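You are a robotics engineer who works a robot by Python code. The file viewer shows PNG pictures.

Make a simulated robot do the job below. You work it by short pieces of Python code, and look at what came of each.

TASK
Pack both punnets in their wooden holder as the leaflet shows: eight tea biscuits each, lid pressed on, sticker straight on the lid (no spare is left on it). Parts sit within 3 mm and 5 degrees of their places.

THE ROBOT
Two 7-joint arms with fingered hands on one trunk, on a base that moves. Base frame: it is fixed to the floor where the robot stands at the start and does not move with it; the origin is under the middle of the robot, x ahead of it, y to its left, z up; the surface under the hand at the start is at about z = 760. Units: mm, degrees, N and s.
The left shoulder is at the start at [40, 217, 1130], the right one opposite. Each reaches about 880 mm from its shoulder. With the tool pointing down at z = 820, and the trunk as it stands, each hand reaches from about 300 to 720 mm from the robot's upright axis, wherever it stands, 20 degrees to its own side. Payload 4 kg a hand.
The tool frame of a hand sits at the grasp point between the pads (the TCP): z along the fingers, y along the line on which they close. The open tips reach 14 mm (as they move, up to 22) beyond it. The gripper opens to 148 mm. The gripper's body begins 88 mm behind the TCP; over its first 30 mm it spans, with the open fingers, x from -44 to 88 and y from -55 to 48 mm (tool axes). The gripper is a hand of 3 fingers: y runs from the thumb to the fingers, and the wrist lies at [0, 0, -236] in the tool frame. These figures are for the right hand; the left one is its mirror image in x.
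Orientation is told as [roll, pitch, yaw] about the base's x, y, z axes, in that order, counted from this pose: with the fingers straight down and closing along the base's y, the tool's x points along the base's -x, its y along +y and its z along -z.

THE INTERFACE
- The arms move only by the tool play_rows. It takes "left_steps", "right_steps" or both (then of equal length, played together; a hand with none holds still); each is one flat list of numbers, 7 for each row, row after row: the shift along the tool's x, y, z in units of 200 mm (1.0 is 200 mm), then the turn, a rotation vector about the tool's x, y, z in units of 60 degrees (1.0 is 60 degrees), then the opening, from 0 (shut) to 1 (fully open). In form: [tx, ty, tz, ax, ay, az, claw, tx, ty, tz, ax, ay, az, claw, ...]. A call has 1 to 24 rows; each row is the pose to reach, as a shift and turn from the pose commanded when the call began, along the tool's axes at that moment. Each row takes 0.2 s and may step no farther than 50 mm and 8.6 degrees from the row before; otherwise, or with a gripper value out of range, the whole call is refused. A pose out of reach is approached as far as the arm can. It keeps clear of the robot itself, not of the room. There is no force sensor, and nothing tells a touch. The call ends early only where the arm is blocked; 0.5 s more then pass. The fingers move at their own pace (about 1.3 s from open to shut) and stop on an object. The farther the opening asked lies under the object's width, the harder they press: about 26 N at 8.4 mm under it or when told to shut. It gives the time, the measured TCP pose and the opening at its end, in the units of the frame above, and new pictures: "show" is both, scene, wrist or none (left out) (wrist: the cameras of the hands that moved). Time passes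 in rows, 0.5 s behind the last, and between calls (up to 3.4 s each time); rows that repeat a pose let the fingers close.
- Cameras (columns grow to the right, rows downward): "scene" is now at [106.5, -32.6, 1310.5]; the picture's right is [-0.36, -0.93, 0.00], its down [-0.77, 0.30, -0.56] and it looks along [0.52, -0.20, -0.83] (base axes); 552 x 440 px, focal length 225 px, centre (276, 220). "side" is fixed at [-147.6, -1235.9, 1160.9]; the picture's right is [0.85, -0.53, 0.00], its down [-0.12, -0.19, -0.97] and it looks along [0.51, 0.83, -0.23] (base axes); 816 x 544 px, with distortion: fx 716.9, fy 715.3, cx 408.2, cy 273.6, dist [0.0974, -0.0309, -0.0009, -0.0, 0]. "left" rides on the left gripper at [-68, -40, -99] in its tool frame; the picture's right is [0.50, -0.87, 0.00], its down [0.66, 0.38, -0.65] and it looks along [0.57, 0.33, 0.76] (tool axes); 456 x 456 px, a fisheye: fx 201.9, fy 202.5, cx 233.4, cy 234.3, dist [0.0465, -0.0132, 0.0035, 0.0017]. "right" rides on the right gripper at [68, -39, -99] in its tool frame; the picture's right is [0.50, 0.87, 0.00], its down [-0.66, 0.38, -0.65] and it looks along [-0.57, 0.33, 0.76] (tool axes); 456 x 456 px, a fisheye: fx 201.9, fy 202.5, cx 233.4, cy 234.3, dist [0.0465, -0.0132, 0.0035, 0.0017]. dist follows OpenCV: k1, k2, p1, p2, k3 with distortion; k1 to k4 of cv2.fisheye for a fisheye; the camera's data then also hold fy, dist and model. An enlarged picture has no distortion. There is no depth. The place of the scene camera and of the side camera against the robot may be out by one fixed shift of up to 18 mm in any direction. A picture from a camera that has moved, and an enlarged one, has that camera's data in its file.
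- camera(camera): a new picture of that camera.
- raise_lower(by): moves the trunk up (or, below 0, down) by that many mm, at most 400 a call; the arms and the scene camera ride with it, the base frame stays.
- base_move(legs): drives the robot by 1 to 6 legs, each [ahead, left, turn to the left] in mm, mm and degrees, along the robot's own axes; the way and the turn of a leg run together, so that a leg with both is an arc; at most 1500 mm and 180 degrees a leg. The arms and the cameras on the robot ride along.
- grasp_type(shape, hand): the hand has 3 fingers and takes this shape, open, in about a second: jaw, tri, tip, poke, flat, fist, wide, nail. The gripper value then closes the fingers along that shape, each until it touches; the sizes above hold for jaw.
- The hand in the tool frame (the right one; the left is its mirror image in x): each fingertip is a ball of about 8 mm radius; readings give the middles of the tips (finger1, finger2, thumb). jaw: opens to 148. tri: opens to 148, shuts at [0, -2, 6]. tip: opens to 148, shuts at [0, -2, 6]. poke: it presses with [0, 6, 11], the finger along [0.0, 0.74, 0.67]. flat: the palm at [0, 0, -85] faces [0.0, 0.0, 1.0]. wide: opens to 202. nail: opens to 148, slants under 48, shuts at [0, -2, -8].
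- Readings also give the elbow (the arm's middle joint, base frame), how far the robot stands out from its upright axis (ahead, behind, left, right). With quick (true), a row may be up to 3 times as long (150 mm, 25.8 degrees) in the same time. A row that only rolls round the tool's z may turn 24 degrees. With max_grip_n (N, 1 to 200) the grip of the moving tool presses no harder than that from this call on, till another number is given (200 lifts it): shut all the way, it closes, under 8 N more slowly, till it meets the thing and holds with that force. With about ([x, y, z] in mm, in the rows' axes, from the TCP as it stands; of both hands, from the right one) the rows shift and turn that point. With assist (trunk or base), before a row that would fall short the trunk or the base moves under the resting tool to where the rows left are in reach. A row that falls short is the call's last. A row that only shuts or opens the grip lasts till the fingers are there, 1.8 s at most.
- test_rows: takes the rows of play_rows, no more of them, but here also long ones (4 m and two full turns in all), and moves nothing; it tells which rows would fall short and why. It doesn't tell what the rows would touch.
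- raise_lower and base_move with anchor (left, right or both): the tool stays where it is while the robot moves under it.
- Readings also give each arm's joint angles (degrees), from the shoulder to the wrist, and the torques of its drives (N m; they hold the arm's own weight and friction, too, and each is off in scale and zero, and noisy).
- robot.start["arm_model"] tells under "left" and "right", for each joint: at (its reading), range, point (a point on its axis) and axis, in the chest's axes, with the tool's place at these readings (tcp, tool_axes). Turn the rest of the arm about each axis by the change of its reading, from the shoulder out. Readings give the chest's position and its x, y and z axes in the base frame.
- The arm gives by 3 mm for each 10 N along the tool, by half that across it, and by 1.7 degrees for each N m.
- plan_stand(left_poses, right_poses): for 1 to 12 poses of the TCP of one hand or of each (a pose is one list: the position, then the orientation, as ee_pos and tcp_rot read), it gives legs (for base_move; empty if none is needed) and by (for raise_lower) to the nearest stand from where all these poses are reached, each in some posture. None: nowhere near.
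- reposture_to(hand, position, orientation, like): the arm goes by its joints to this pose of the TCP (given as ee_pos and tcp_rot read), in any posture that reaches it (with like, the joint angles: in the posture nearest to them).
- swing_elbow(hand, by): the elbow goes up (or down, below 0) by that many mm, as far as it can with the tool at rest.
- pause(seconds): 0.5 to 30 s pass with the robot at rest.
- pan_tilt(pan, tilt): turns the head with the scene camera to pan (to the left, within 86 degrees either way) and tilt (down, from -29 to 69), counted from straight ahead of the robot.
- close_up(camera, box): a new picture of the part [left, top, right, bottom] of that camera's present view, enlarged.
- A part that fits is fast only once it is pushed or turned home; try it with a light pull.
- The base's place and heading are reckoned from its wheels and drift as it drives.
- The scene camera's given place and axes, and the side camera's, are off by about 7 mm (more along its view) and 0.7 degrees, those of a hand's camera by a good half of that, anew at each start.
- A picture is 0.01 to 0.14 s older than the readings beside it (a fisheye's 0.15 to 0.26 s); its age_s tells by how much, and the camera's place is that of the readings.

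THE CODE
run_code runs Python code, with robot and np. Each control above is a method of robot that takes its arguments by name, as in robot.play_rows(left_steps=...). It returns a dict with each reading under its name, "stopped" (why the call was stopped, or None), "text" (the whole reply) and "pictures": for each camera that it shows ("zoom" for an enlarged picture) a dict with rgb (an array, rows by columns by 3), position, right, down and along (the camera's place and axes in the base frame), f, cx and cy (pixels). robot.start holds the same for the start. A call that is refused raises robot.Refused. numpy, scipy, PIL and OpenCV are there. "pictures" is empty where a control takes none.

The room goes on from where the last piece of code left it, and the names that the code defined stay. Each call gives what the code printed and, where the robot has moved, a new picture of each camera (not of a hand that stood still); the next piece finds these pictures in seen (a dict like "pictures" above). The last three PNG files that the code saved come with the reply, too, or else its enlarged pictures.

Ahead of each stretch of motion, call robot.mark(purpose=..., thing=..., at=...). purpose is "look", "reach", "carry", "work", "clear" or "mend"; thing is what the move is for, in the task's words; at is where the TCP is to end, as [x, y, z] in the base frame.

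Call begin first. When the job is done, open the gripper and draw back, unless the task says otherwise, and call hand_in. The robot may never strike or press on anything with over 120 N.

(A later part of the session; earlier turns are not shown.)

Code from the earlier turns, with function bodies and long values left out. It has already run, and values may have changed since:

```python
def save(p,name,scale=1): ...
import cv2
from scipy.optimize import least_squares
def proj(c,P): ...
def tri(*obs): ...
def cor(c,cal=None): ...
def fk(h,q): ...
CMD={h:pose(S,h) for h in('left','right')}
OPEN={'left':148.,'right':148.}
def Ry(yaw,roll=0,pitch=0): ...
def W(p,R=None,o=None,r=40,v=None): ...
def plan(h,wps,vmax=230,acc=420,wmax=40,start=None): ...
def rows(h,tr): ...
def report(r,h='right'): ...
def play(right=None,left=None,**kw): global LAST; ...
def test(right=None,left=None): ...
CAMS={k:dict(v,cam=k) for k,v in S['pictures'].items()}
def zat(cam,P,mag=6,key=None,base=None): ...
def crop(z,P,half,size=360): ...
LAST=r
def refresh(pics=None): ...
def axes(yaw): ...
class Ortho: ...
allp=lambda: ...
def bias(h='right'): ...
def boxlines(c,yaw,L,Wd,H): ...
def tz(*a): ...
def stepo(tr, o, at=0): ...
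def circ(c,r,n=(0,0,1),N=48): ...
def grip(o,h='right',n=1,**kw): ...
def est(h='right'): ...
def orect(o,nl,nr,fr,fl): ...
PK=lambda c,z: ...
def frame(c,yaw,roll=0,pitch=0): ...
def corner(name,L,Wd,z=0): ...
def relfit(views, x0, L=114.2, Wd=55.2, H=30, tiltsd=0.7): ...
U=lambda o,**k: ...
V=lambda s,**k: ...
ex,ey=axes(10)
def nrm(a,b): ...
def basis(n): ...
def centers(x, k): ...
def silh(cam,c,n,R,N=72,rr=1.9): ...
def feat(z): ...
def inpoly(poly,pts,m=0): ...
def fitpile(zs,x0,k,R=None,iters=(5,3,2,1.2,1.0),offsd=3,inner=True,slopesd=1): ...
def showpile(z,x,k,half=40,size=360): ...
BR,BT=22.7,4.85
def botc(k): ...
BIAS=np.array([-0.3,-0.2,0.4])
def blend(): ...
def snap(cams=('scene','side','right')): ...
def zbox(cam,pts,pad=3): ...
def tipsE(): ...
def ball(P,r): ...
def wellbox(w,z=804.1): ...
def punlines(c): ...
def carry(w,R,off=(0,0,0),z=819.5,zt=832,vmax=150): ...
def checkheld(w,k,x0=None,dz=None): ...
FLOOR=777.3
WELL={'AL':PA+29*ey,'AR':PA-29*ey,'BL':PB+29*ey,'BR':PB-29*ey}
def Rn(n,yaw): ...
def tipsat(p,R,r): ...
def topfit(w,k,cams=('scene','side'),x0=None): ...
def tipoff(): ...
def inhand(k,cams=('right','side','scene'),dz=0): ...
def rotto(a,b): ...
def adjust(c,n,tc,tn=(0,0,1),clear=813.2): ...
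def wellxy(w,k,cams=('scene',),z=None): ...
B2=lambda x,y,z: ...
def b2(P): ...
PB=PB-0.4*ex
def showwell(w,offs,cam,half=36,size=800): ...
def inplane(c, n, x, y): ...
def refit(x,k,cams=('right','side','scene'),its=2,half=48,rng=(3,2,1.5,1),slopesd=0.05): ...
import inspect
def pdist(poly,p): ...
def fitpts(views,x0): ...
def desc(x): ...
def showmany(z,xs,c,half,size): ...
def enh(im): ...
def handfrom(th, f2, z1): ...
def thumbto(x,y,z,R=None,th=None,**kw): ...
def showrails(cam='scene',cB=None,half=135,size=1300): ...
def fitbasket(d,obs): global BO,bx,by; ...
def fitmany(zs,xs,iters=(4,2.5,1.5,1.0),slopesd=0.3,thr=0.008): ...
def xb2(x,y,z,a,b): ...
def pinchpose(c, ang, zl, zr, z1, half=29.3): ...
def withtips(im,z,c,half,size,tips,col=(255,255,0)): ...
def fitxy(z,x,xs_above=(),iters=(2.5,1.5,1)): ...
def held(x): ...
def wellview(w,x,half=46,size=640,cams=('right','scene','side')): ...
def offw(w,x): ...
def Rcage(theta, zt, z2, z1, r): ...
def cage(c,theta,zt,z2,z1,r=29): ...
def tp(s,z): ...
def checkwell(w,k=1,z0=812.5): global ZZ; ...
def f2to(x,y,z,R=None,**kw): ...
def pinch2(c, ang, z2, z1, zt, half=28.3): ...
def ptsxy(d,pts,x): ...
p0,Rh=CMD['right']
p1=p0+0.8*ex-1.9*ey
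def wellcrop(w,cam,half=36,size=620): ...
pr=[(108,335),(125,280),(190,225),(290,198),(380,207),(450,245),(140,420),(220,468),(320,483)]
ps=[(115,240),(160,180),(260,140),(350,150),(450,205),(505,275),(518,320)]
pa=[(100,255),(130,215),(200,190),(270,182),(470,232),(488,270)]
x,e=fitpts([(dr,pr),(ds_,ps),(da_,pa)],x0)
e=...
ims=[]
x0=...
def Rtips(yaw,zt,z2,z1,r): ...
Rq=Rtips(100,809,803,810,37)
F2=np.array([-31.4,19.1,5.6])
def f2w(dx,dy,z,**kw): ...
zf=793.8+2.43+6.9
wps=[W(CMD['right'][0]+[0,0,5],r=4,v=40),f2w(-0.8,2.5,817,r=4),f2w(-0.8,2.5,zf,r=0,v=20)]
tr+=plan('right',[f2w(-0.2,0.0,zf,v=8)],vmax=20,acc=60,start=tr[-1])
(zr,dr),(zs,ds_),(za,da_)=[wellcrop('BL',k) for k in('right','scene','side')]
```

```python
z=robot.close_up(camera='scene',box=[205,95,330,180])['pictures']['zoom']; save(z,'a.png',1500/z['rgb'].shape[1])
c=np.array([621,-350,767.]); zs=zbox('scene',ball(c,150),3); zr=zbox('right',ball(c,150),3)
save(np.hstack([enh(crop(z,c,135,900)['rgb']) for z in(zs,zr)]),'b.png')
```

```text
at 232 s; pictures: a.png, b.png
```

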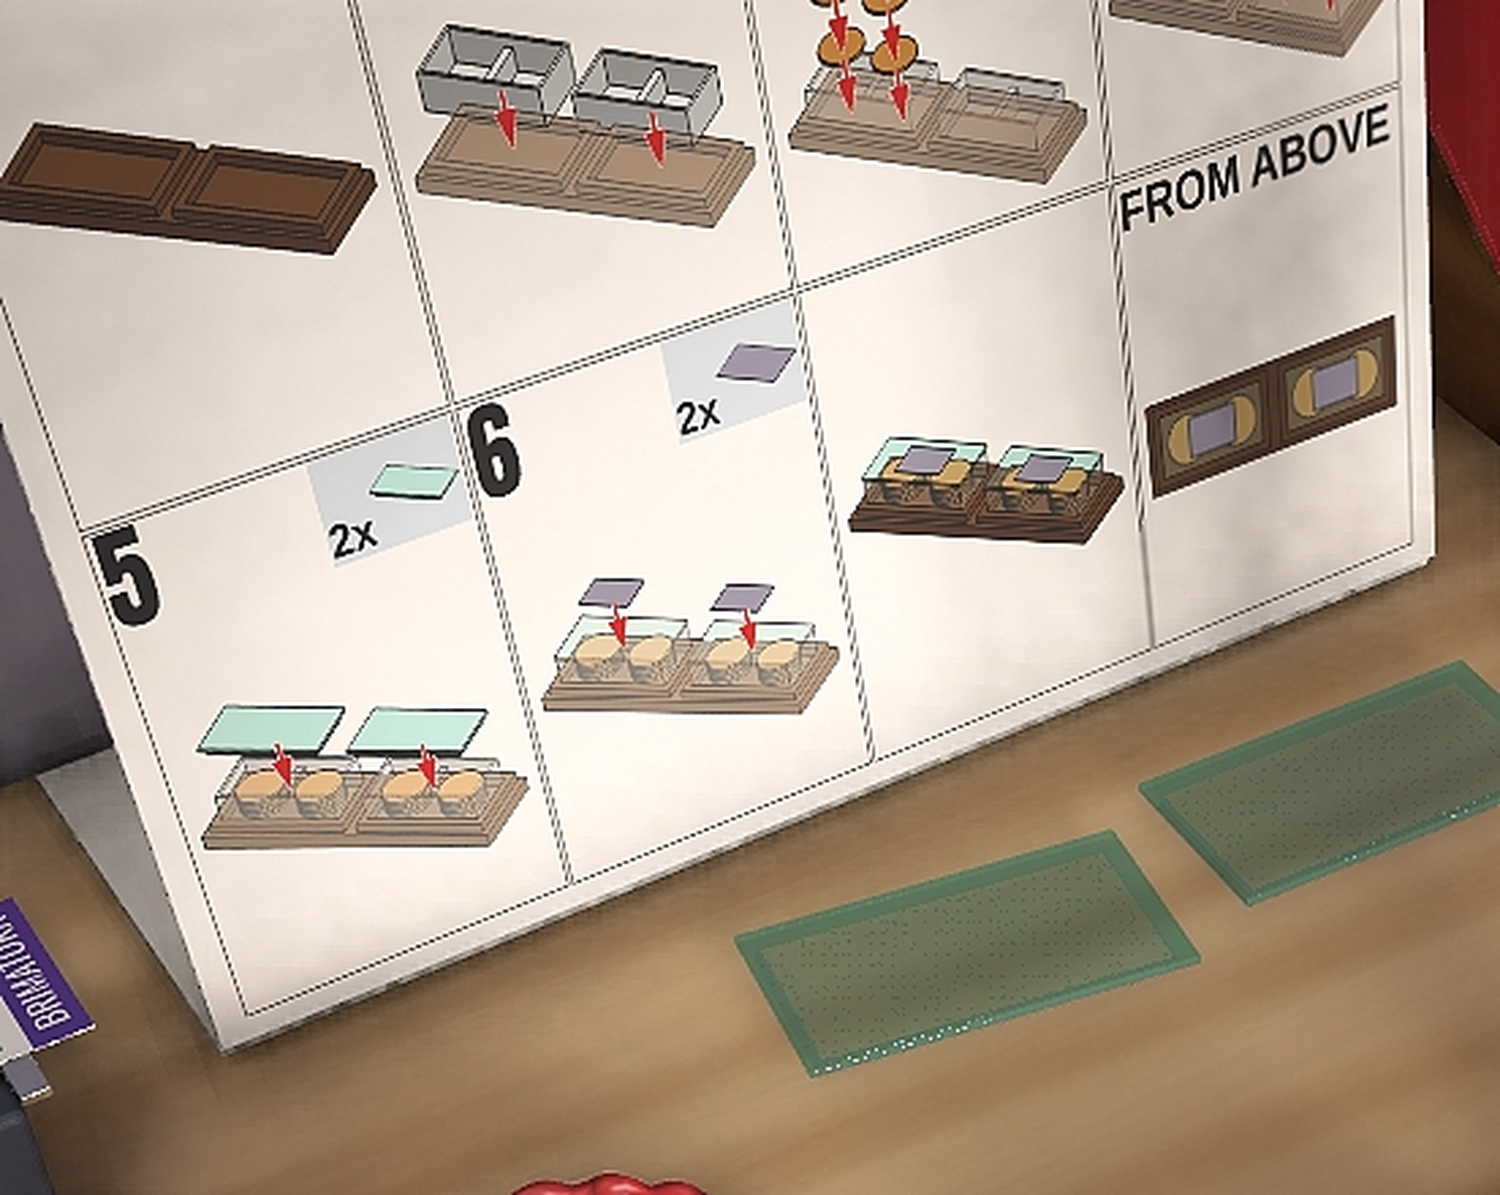

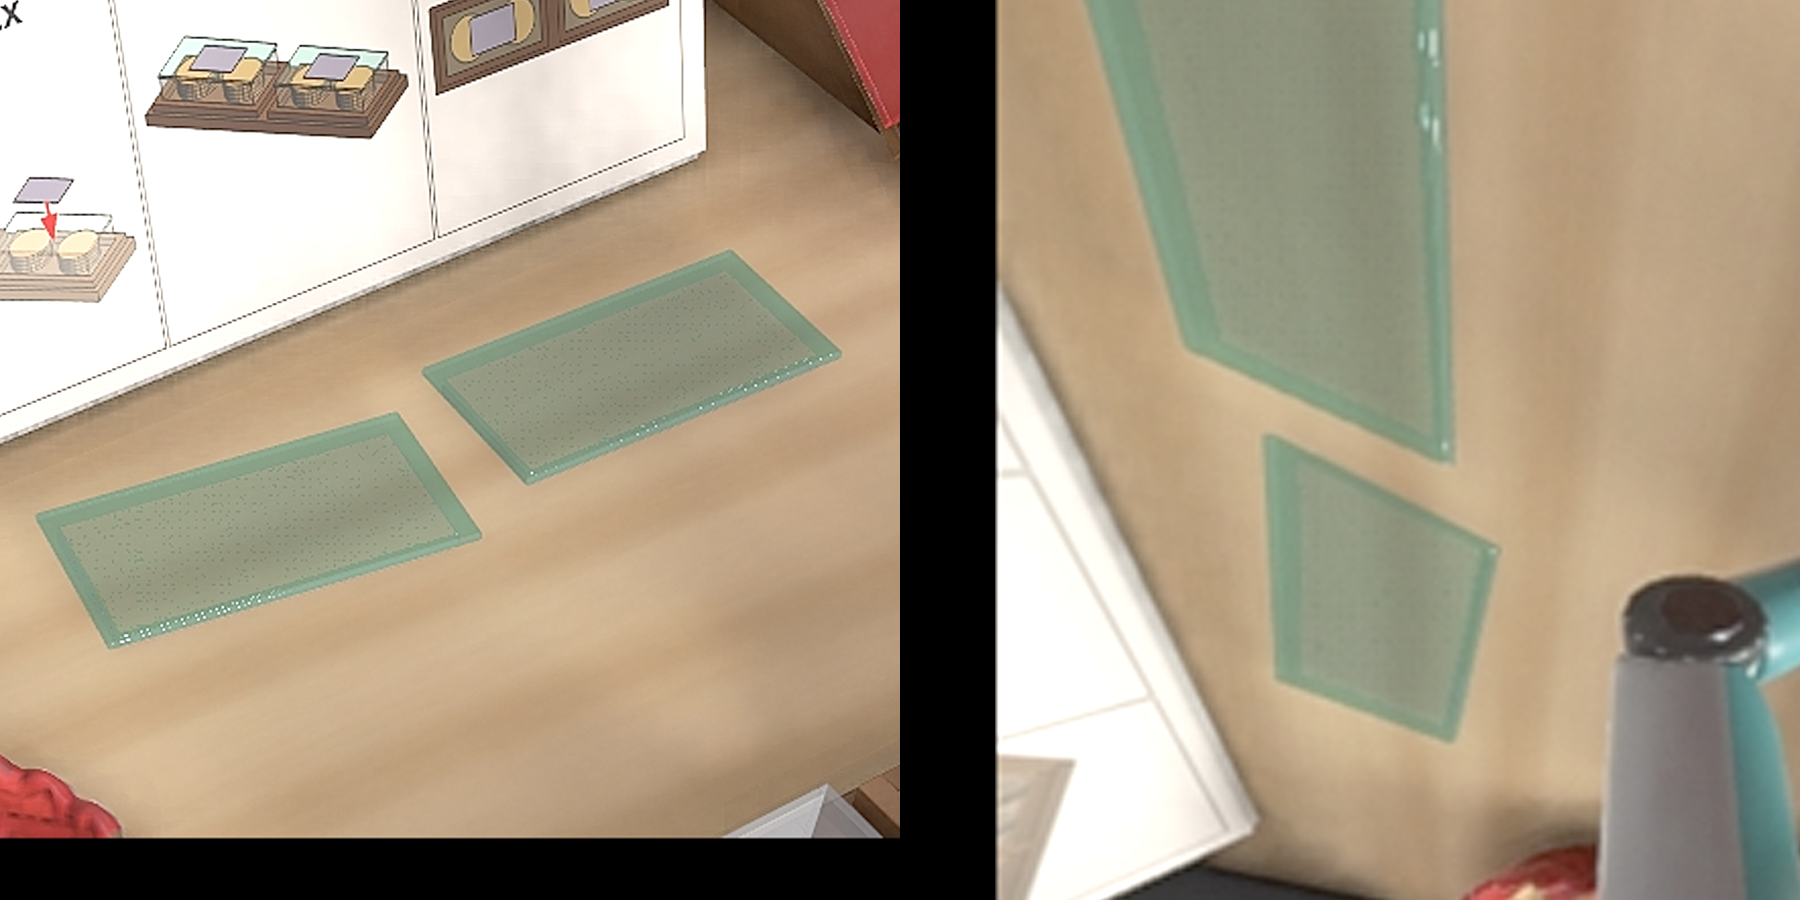

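```python
L1=np.array([609.7,-282.5,770.2]); L2=np.array([633.6,-417.7,770.2])
def drawlines(im,d,lines,col=(255,0,255)):
    cam=cor(d)
    for L in lines:
        for a,b in zip(L[:-1],L[1:]):
            Q=a+(b-a)*np.linspace(0,1,30)[:,None]; Q=Q[(Q-cam['position'])@cam['along']>20]
            if len(Q)>1: cv2.polylines(im,[np.round((proj(cam,Q)-.5)*16).astype(np.int32)],False,col,1,cv2.LINE_AA,4)
    return im
ims=[]
for c,yw in((L1,0.8),(L2,8)):
    row=[]
    for cam in('scene','side'):
        z=zbox(cam,ball(c,80),3); d=crop(z,c,72,950); im=drawlines(d['rgb'].copy(),d,boxlines(c,yw,116.5,56.6,0)[:1]); row.append(im[230:720])
    ims.append(np.hstack(row))
save(np.vstack(ims),'a.png')
def lidpose(c,yaw,z,shift=10.5):
    R=Ry(yaw+90); p=np.array(c,float)+R[:,1]*shift; p[2]=z; return p,R
pL2,RL2=lidpose(L2,8,776.5); pL1,RL1=lidpose(L1,0.8,776.5); print(pL2,pL1)
p0=CMD['right'][0]
test(plan('right',[W(p0+[0,0,25]),W(pL2+[0,0,50],RL2),W(pL2)]))
sc,sd=cor(CAMS['scene']),cor(CAMS['side'])
print('leaflet top right',tri([(sc,(323,34)),(sd,(667,171))]) if True else 0)
```

```text
[ 623.2  -419.16  776.5 ] [ 599.2  -282.65  776.5 ]
8 rows: every row is in reach
right fingertips at the last pose, as now bent (base frame): [[609.0, -454.0, 770.0], [601.0, -390.0, 770.0], [659.0, -414.0, 770.0]]
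Traceback (most recent call last):
  File "code137", line 22, in <module>
    print('leaflet top right',tri([(sc,(323,34)),(sd,(667,171))]) if True else 0)
                              ~~~^^^^^^^^^^^^^^^^^^^^^^^^^^^^^^^^
  File "code5", line 36, in tri
    d=ray(c,uv); M=np.eye(3)-np.outer(d,d); A+=M; b+=M@c['position']
  File "code5", line 21, in ray
    fx=c['f']; fy=c.get('fy',fx); m=c.get('model')
       ~^^^^^
TypeError: tuple indices must be integers or slices, not str
at 232 s; pictures: scene, side, a.png
```

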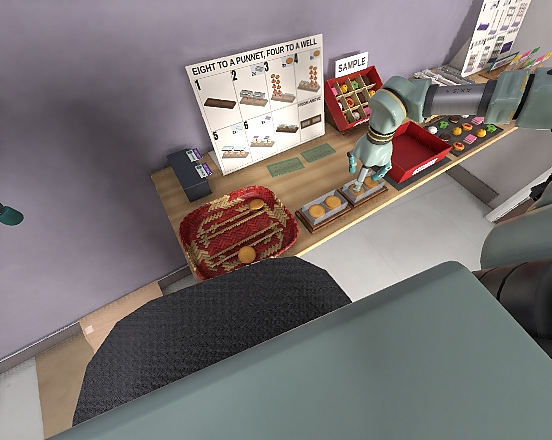

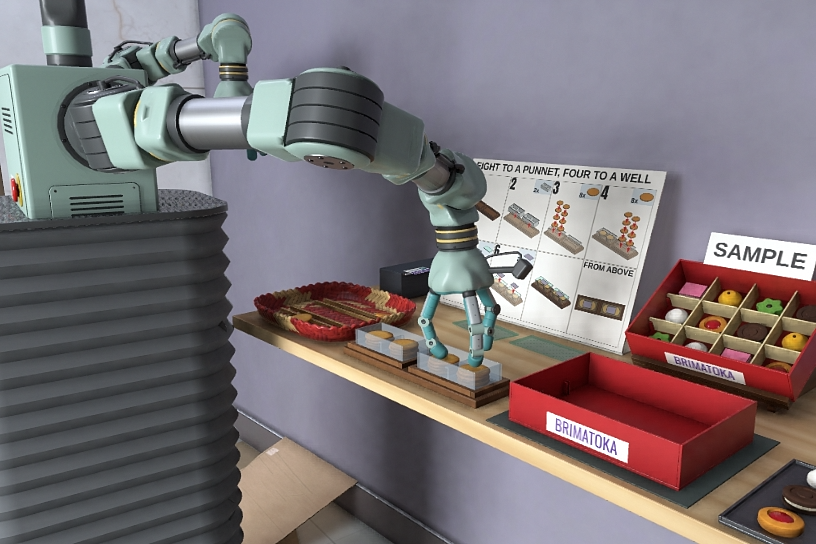

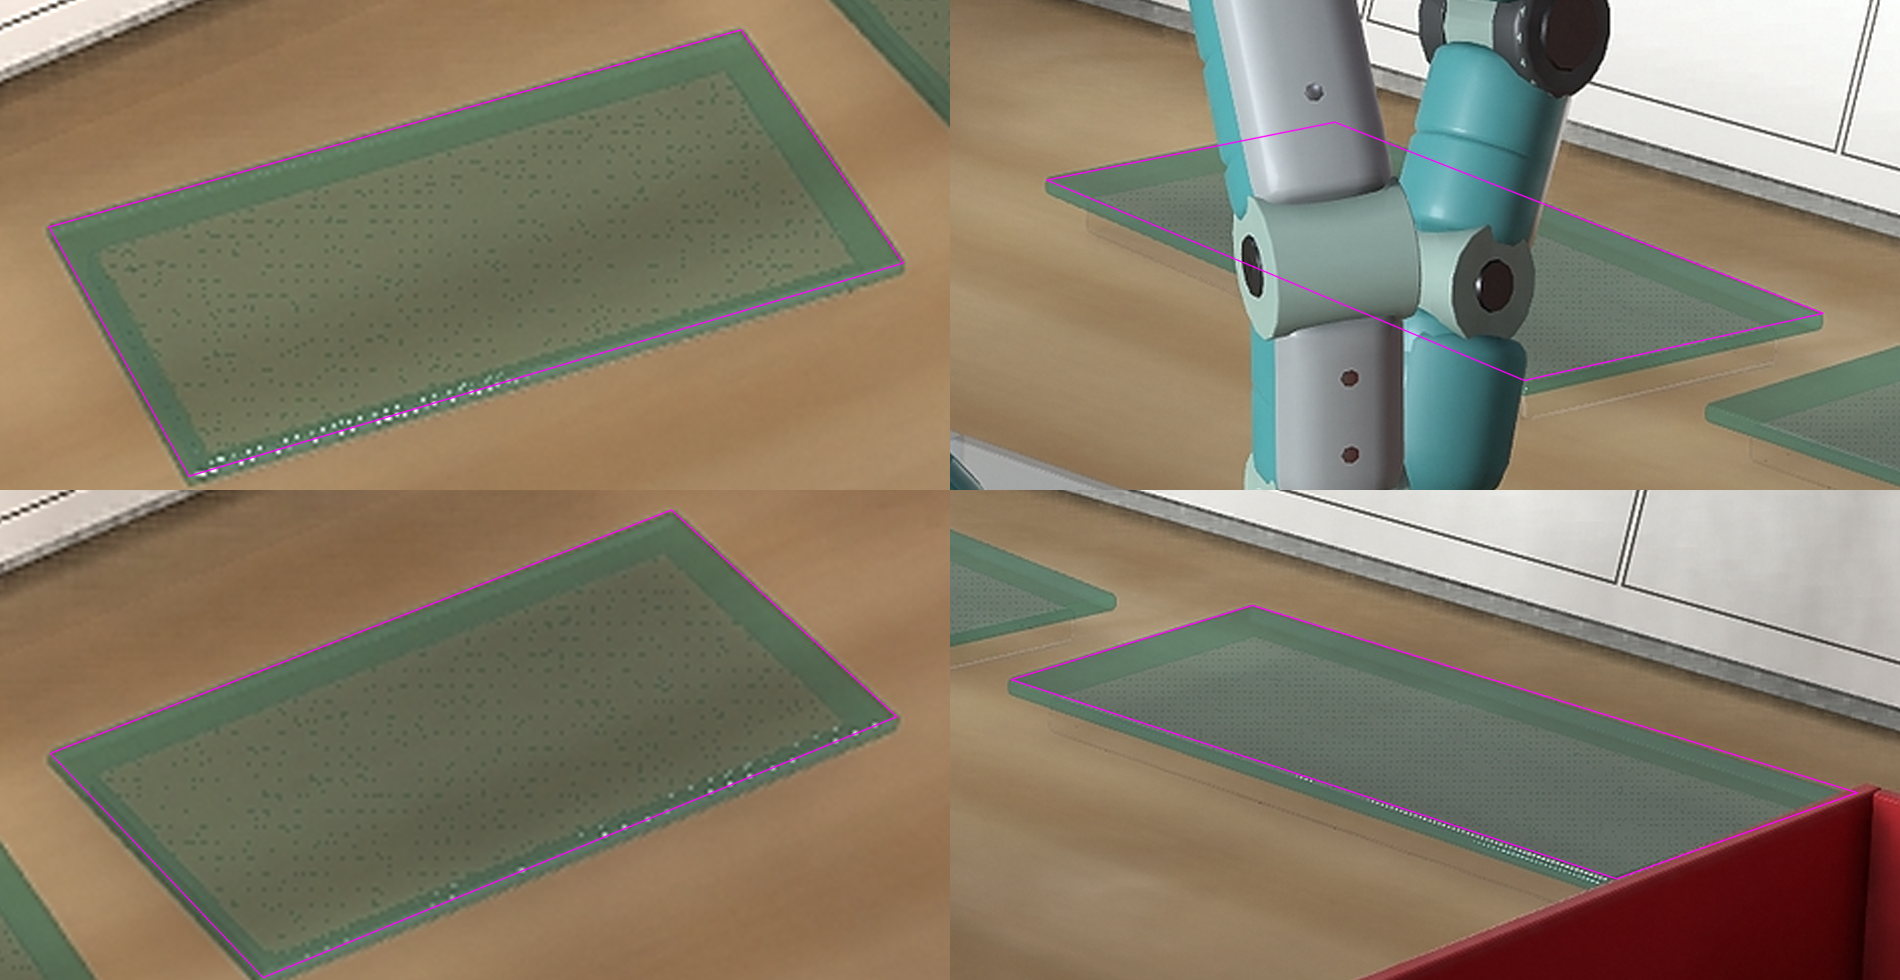

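```python
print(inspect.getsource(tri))
tr_=tri([sc,sd],[np.array((323,34.)),np.array((667,171.))]); tl_=tri([sc,sd],[np.array((185,67.)),np.array((473,158.))]); print(tr_,tl_)
A_,B_=np.array([652,-81,762.5]),np.array([722,-494,762.5]); C_=np.array(tr_[0] if isinstance(tr_,tuple) else tr_)
nL=np.cross(B_-A_,C_-A_); nL/=np.linalg.norm(nL); nL*=-np.sign(nL[0]); print(nL)
for nm,p,R in(('L2',pL2,RL2),('L1',pL1,RL1)):
    for what,q in(('thumb tip',[0,-57-8,6]),('thumb knuckle',[0,-57-24,-40]),('camera',[88,-62,-99]),('body',[0,-55,-100])):
        print(nm,what,round((p+R@np.array(q,float)-A_)@nL,1))
```

```text
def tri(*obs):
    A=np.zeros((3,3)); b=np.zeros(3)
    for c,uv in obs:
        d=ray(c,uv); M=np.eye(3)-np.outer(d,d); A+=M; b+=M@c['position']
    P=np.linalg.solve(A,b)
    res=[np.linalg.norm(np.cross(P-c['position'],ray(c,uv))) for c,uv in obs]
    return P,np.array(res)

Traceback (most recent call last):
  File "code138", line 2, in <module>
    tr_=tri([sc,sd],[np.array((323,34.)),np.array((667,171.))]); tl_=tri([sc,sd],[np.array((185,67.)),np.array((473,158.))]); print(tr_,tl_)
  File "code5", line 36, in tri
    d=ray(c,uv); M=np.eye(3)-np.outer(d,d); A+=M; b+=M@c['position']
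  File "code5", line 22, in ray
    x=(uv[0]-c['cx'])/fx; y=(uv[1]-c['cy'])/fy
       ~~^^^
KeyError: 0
at 232 s; pictures: none, as the robot has not moved
```

```python
tr_=tri((sc,(323,34.)),(sd,(667,171.))); tl_=tri((sc,(185,67.)),(sd,(473,158.))); print(tr_,tl_)
A_,B_=np.array([652,-81,762.5]),np.array([722,-494,762.5]); C_=tr_[0]
nL=np.cross(B_-A_,C_-A_); nL/=np.linalg.norm(nL); nL*=-np.sign(nL[0]); print(nL)
for nm,p,R in(('L2',pL2,RL2),('L1',pL1,RL1)):
    for what,q in(('thumb tip',[0,-57-8,6]),('thumb knuckle',[0,-57-24,-40]),('camera',[88,-62,-99]),('body',[0,-55,-100])):
        print(nm,what,round((p+R@np.array(q,float)-A_)@nL,1))
```

```text
(array([ 811.86, -477.74, 1049.73]), array([0.14, 0.14])) (array([ 741.32,  -63.87, 1050.2 ]), array([0.18, 0.18]))
[-0.94 -0.16  0.3 ]
L2 thumb tip 21.4
L2 thumb knuckle 20.1
L2 camera 58.5
L2 body 63.1
L1 thumb tip 22.9
L1 thumb knuckle 21.8
L1 camera 70.4
L1 body 64.5
at 232 s; pictures: none, as the robot has not moved
```

```python
pL2,RL2=lidpose(L2,8,775.5,shift=11.5)
p0=CMD['right'][0]; hov=pL2+[0,0,19]
tr=plan('right',[W(p0+[0,0,24],r=10,v=60),W(hov+[-35,0,38]-BIAS,RL2,r=30),W(hov-BIAS,v=70)],vmax=190,acc=350)
k=next(i for i,(p,R,o) in enumerate(tr) if p[2]>830); tr=stepo(tr,100,at=k)
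robot.mark(purpose='reach',thing='lid',at=[float(v) for v in pL2])
r=play(tr,max_grip_n=12); snap(); print(tipsE(),LAST['right_fingertips'])
def lidview(c,yaw,cams=('right','scene','side'),half=74,size=640,extra=(),H=0):
    ims=[]; ds=[]
    for cam in cams:
        z=zbox(cam,ball(c,half+10),3); d=crop(z,c,half,size); ds.append(d)
        im=drawlines(enh(d['rgb']),d,boxlines(c,yaw,116.5,56.6,0)[:1]); ims.append(drawlines(im,d,list(extra),(255,255,0)))
    return np.hstack(ims),ds
im,ds=lidview(L2,8,cams=('right','scene'),size=950); save(im,'a.png')
```

```text
t 234.8 stopped None | right [ 623.5 -419.5  793.8] rpy [0.1, -0.1, 98.0] w 98.1 | err [ 0.99 -0.4  -0.3 ] [0.09 0.11 0.  ]
   tips [[50.1, 28.2, 6.3], [-50.1, 28.0, 5.9], [0.7, -58.3, 5.2]] q [88.8, 36.5, -113.9, 43.6, -97.3, 86.1, -28.6] tq [19.39, -0.45, 3.94, -1.36, -0.07, -0.15, -0.03] chest [5.5, -0.2, 1125.1]
reading-cmd, cam-cmd [ 0.99 -0.4  -0.3 ] [ 0.73 -0.85 -0.56]
[[ 601.99 -473.11  787.67]
 [ 588.28 -373.85  788.15]
 [ 680.8  -412.18  788.63]] [[50.1, 28.2, 6.3], [-50.1, 28.0, 5.9], [0.7, -58.3, 5.2]]
at 235 s; pictures: scene, right, side, a.png
```

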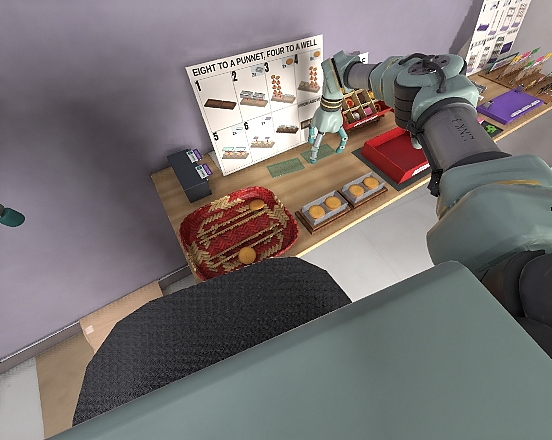

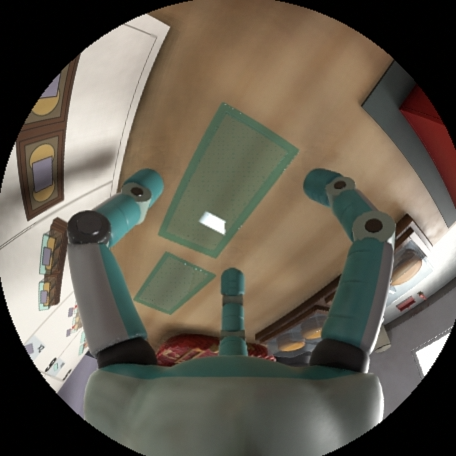

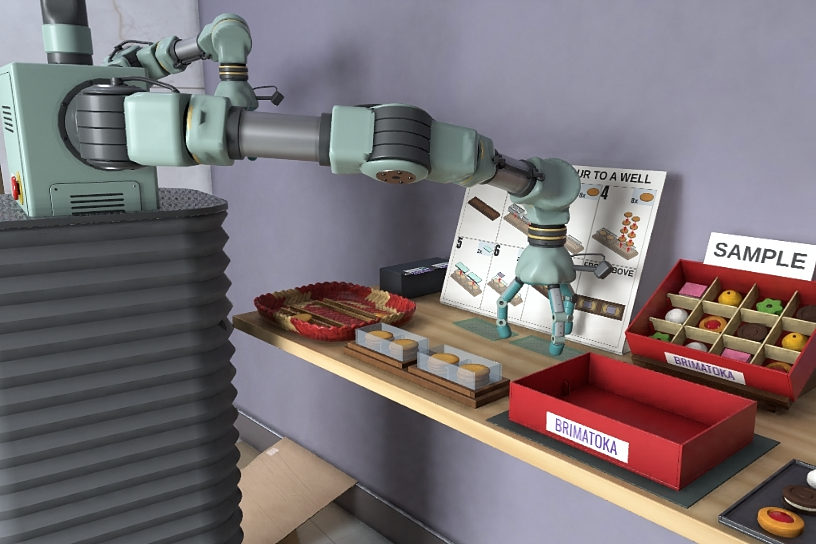

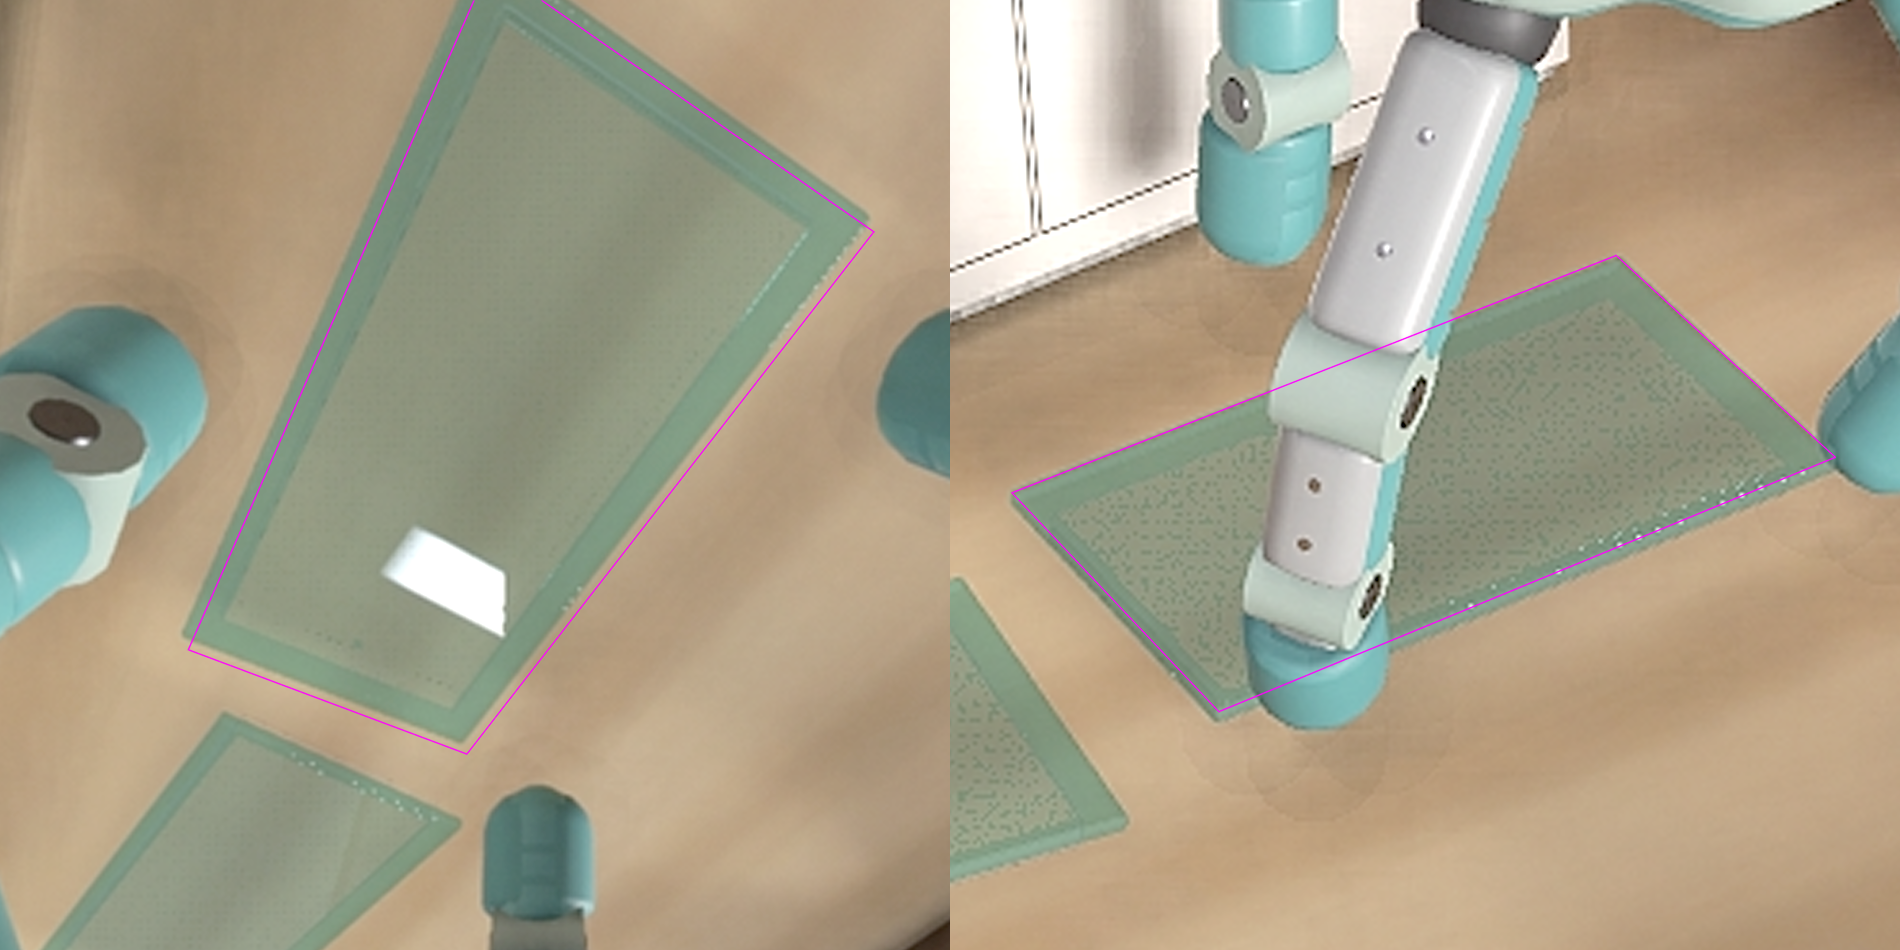

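```python
def quad(c,yaw,a=0,b=0,L=116.5,Wd=56.6):
    e1,e2=axes(yaw); n=nrm(a,b); Q=rotto(np.array([0,0,1.]),n)
    return np.array([np.array(c)+Q@(sx*Wd/2*e1+sy*L/2*e2) for sx,sy in((-1,1),(-1,-1),(1,-1),(1,1))])
z=zbox('right',ball(L2,100),3); dR=crop(z,L2,92,1300); im=drawlines(enh(dR['rgb']),dR,boxlines(L2,8,116.5,56.6,0)[:1]); save(im,'a.png')
print(proj(cor(dR),quad(L2,8)))
```

```text
[[ 641.04  957.17]
 [1089.03  382.35]
 [ 666.39   87.87]
 [ 334.44  842.38]]
at 235 s; pictures: a.png
```

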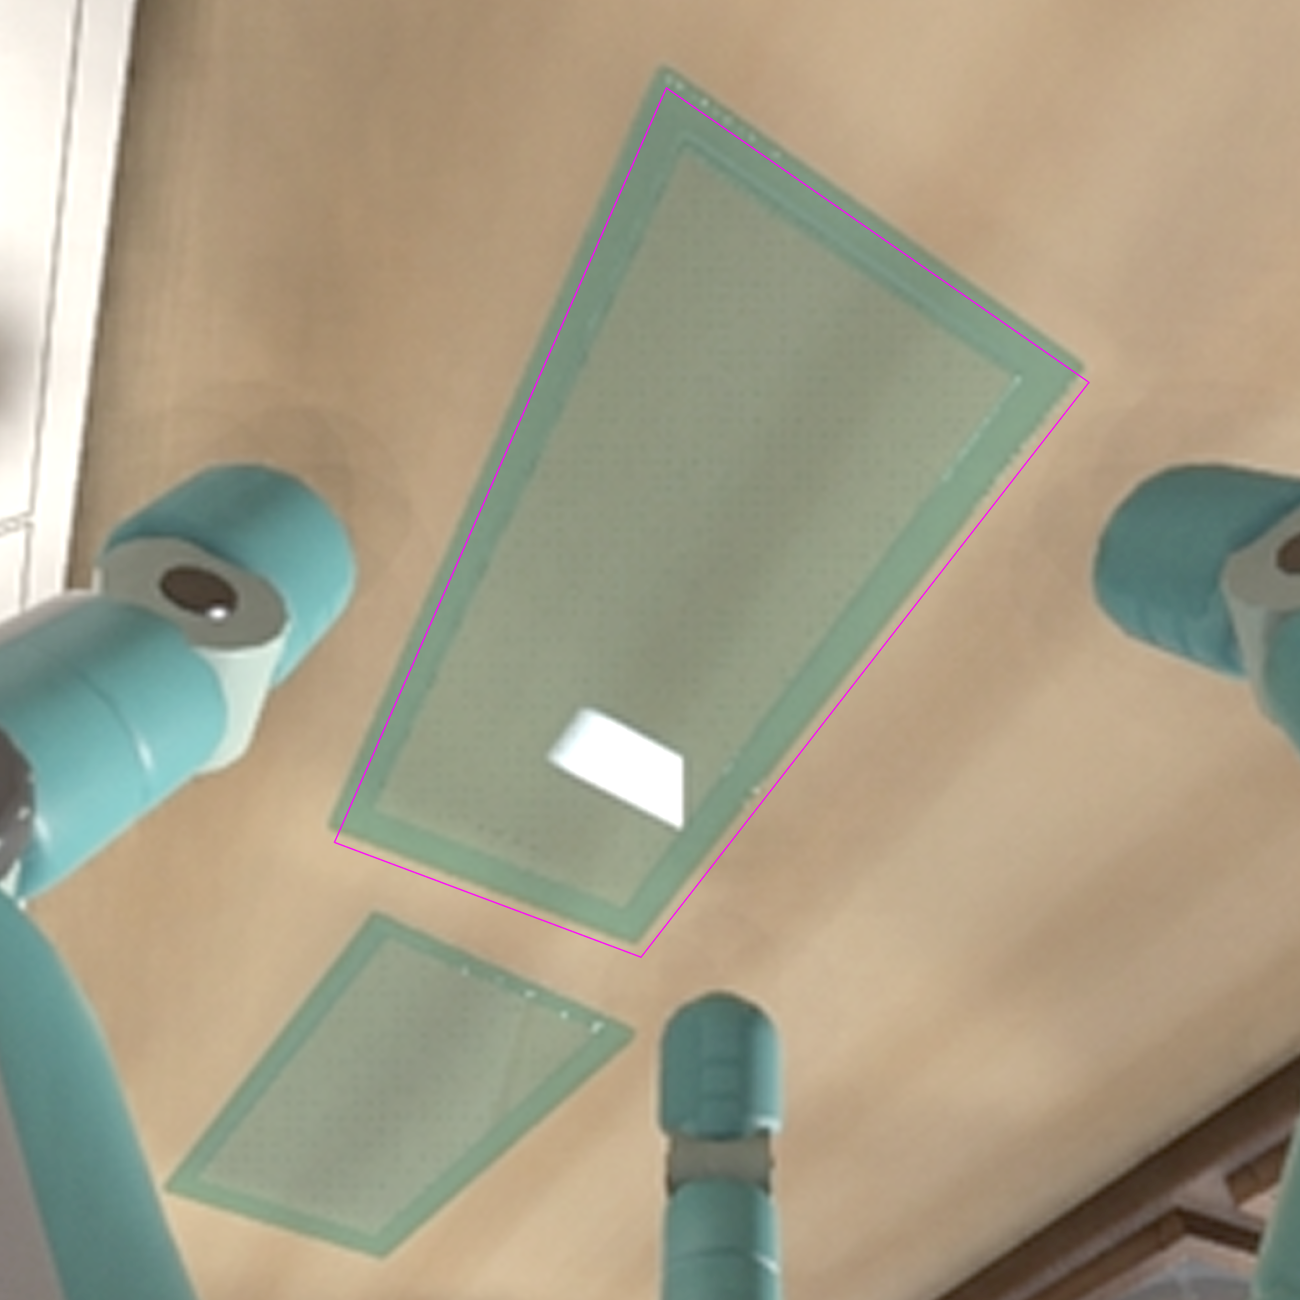

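```python
def fitquad(views,x0,L=116.5,Wd=56.6,tiltsd=0.01,zsd=None):
    x0=np.array(x0,float)
    def f(x):
        Q=quad(x[:3],x[3],x[4],x[5],L,Wd); r=[]
        for d,pts in views:
            cam=cor(d); uv=proj(cam,Q)
            for i,p in enumerate(pts):
                if p is not None: r+=list((uv[i]-p)*((Q[i]-cam['position'])@cam['along'])/cam['f'])
        return np.array(r+[(x[4]-x0[4])/tiltsd*.3,(x[5]-x0[5])/tiltsd*.3]+([(x[2]-x0[2])/zsd*.3] if zsd else []))
    s=least_squares(f,x0,x_scale=[1,1,1,1,.02,.02]); print('quad',s.x[:3].round(1),'yaw',round(s.x[3],2),'tilt',np.degrees(s.x[4:]).round(2),'rms',np.sqrt(np.mean(s.fun**2)).round(2)); return s.x
pts=[(636,946),(1087,368),(663,66),(327,826)]
x=fitquad([(dR,pts)],[*L2,8,0,0]); x2=fitquad([(dR,pts)],[*L2,8,0,0],zsd=0.01)
print(CAMS['right']['tcp'],CMD['right'][0]+BIAS)
c=tipsE().mean(0); z=zbox('side',ball(c,80),3); save(withtips(enh(crop(z,c,70,1100)['rgb']),z,c,70,1100,tipsE()),'a.png')
z=zbox('scene',ball(c,80),3); save(withtips(enh(crop(z,c,70,900)['rgb']),z,c,70,900,tipsE()),'b.png')
```

```text
quad [ 635.2 -418.7  769.2] yaw 7.61 tilt [0.16 0.25] rms 0.12
quad [ 635.4 -418.9  770.2] yaw 7.7 tilt [-0.02  0.79] rms 0.23
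[ 622.98 -419.58  793.95] [ 622.21 -419.3   794.5 ]
at 235 s; pictures: a.png, b.png
```

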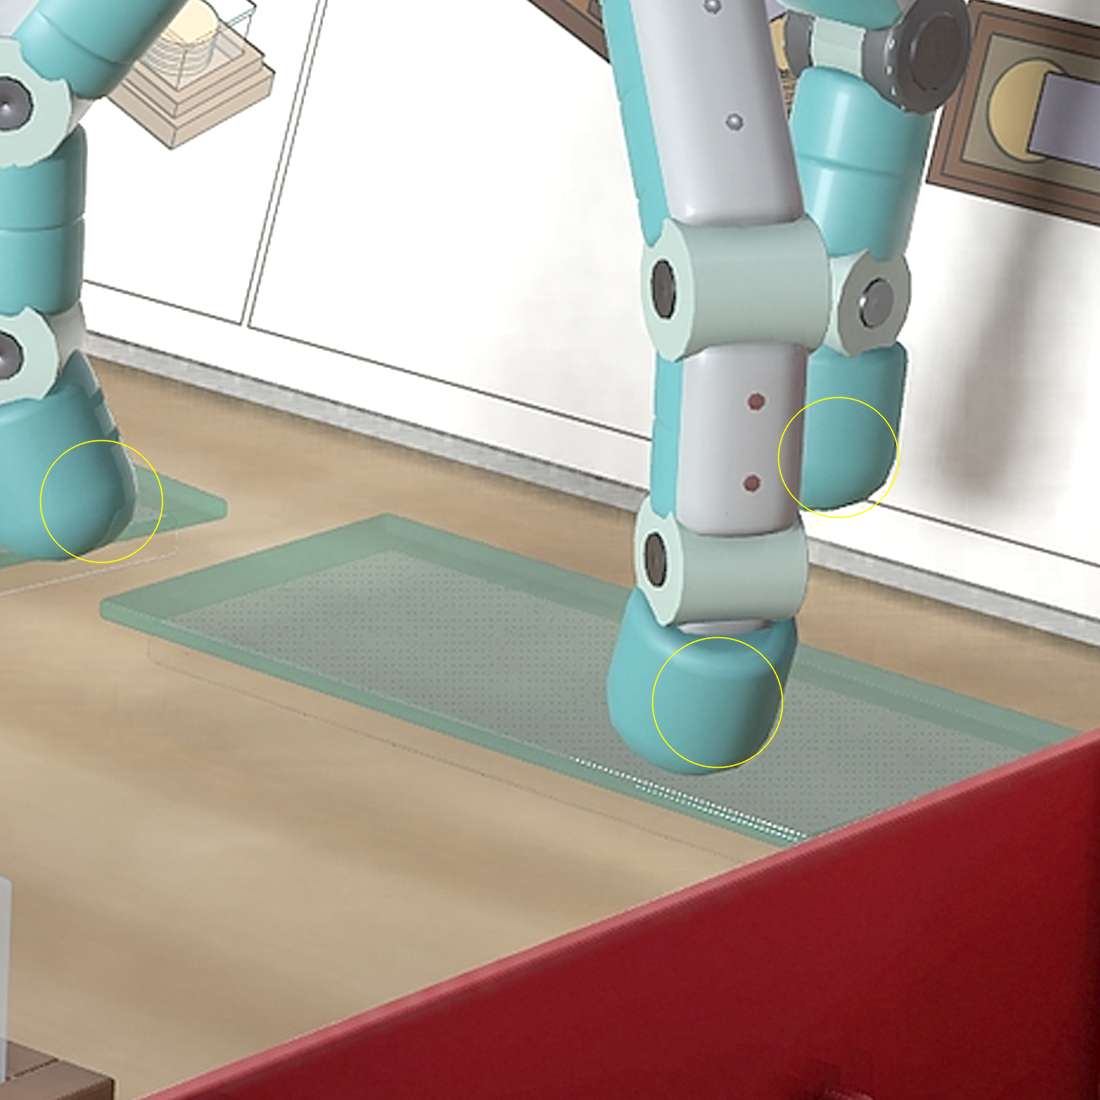

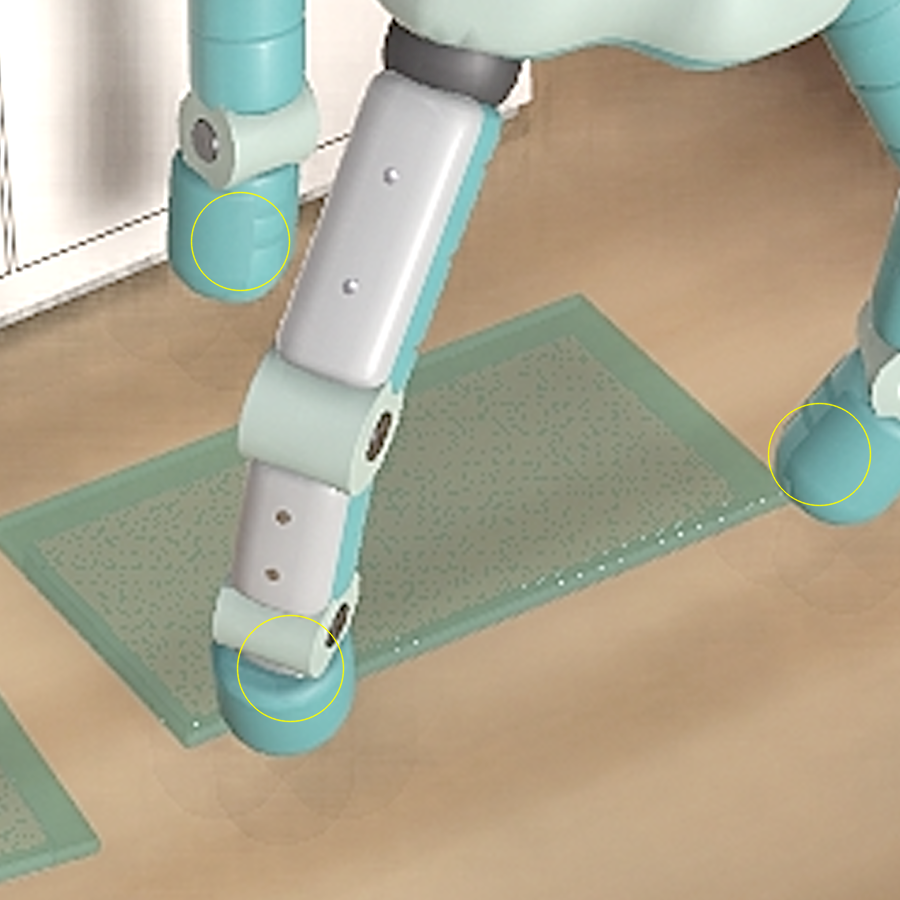

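```python
pg=pL2+[0.8,-0.4,-0.3]; Rg=Ry(97.8)
robot.mark(purpose='reach',thing='lid',at=[float(v) for v in pg])
r=play(plan('right',[W(pg-BIAS,Rg,v=40)],vmax=60,acc=150))
r=grip(70,max_grip_n=12)
robot.mark(purpose='carry',thing='lid',at=[float(v) for v in [*PB[:2],812]])
r=play(plan('right',[W(pg+[0,0,8]-BIAS,r=3,v=25),W(pg+[-6,0,30]-BIAS,v=60)],vmax=70,acc=150)); snap()
print(tipsE())
cl=L2+[-5,-0.5,30]; z=zbox('right',ball(cl,100),3); dR=crop(z,cl,95,1300); im=drawlines(enh(dR['rgb']),dR,boxlines(cl,8,116.5,56.6,0)[:1]); save(im,'a.png')
im,ds=lidview(cl,8,cams=('scene','side'),size=950); save(im,'b.png')
```

```text
t 236.6 stopped None | right [ 622.7 -420.   775.3] rpy [0.1, -0.1, 98.0] w 99.9 | err [-0.61 -0.5   0.5 ] [0.09 0.11 0.2 ]
   tips [[50.1, 28.2, 6.3], [-50.0, 29.3, 5.4], [0.7, -58.3, 5.2]] q [86.3, 35.4, -113.2, 40.8, -96.6, 84.6, -29.4] tq [18.62, 0.98, 3.26, -1.02, -0.1, -0.05, -0.13] chest [5.4, -0.1, 1125.1]
t 237.9 stopped None | right [ 622.3 -420.3  775.1] rpy [0.2, -0.1, 98.0] w 72.1 | err [-1.01 -0.8   0.3 ] [0.07 0.21 0.2 ]
   tips [[34.1, 22.5, 4.7], [-33.8, 22.0, 5.2], [0.2, -46.8, 6.0]] q [86.3, 35.4, -113.2, 40.8, -96.6, 84.6, -29.5] tq [18.94, 0.03, 3.33, -1.3, -0.21, -0.19, -0.05] chest [5.3, -0.1, 1125.1]
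t 239.6 stopped None | right [ 617.4 -420.1  805. ] rpy [0.1, 0.0, 98.0] w 71.1 | err [ 0.09 -0.6   0.2 ] [-0.01  0.1   0.2 ]
   tips [[33.0, 22.8, 6.9], [-33.2, 23.4, 5.0], [0.2, -46.8, 6.0]] q [90.5, 38.3, -114.3, 47.5, -98.2, 86.5, -26.7] tq [19.86, -0.03, 3.79, -1.3, -0.08, 0.05, -0.15] chest [5.4, -0.2, 1125.1]
reading-cmd, cam-cmd [ 0.09 -0.6   0.2 ] [-0.47 -1.24 -0.27]
[[ 599.09 -456.03  798.07]
 [ 589.27 -390.56  799.99]
 [ 663.44 -413.85  798.78]]
at 240 s; pictures: scene, right, side, a.png, b.png
```

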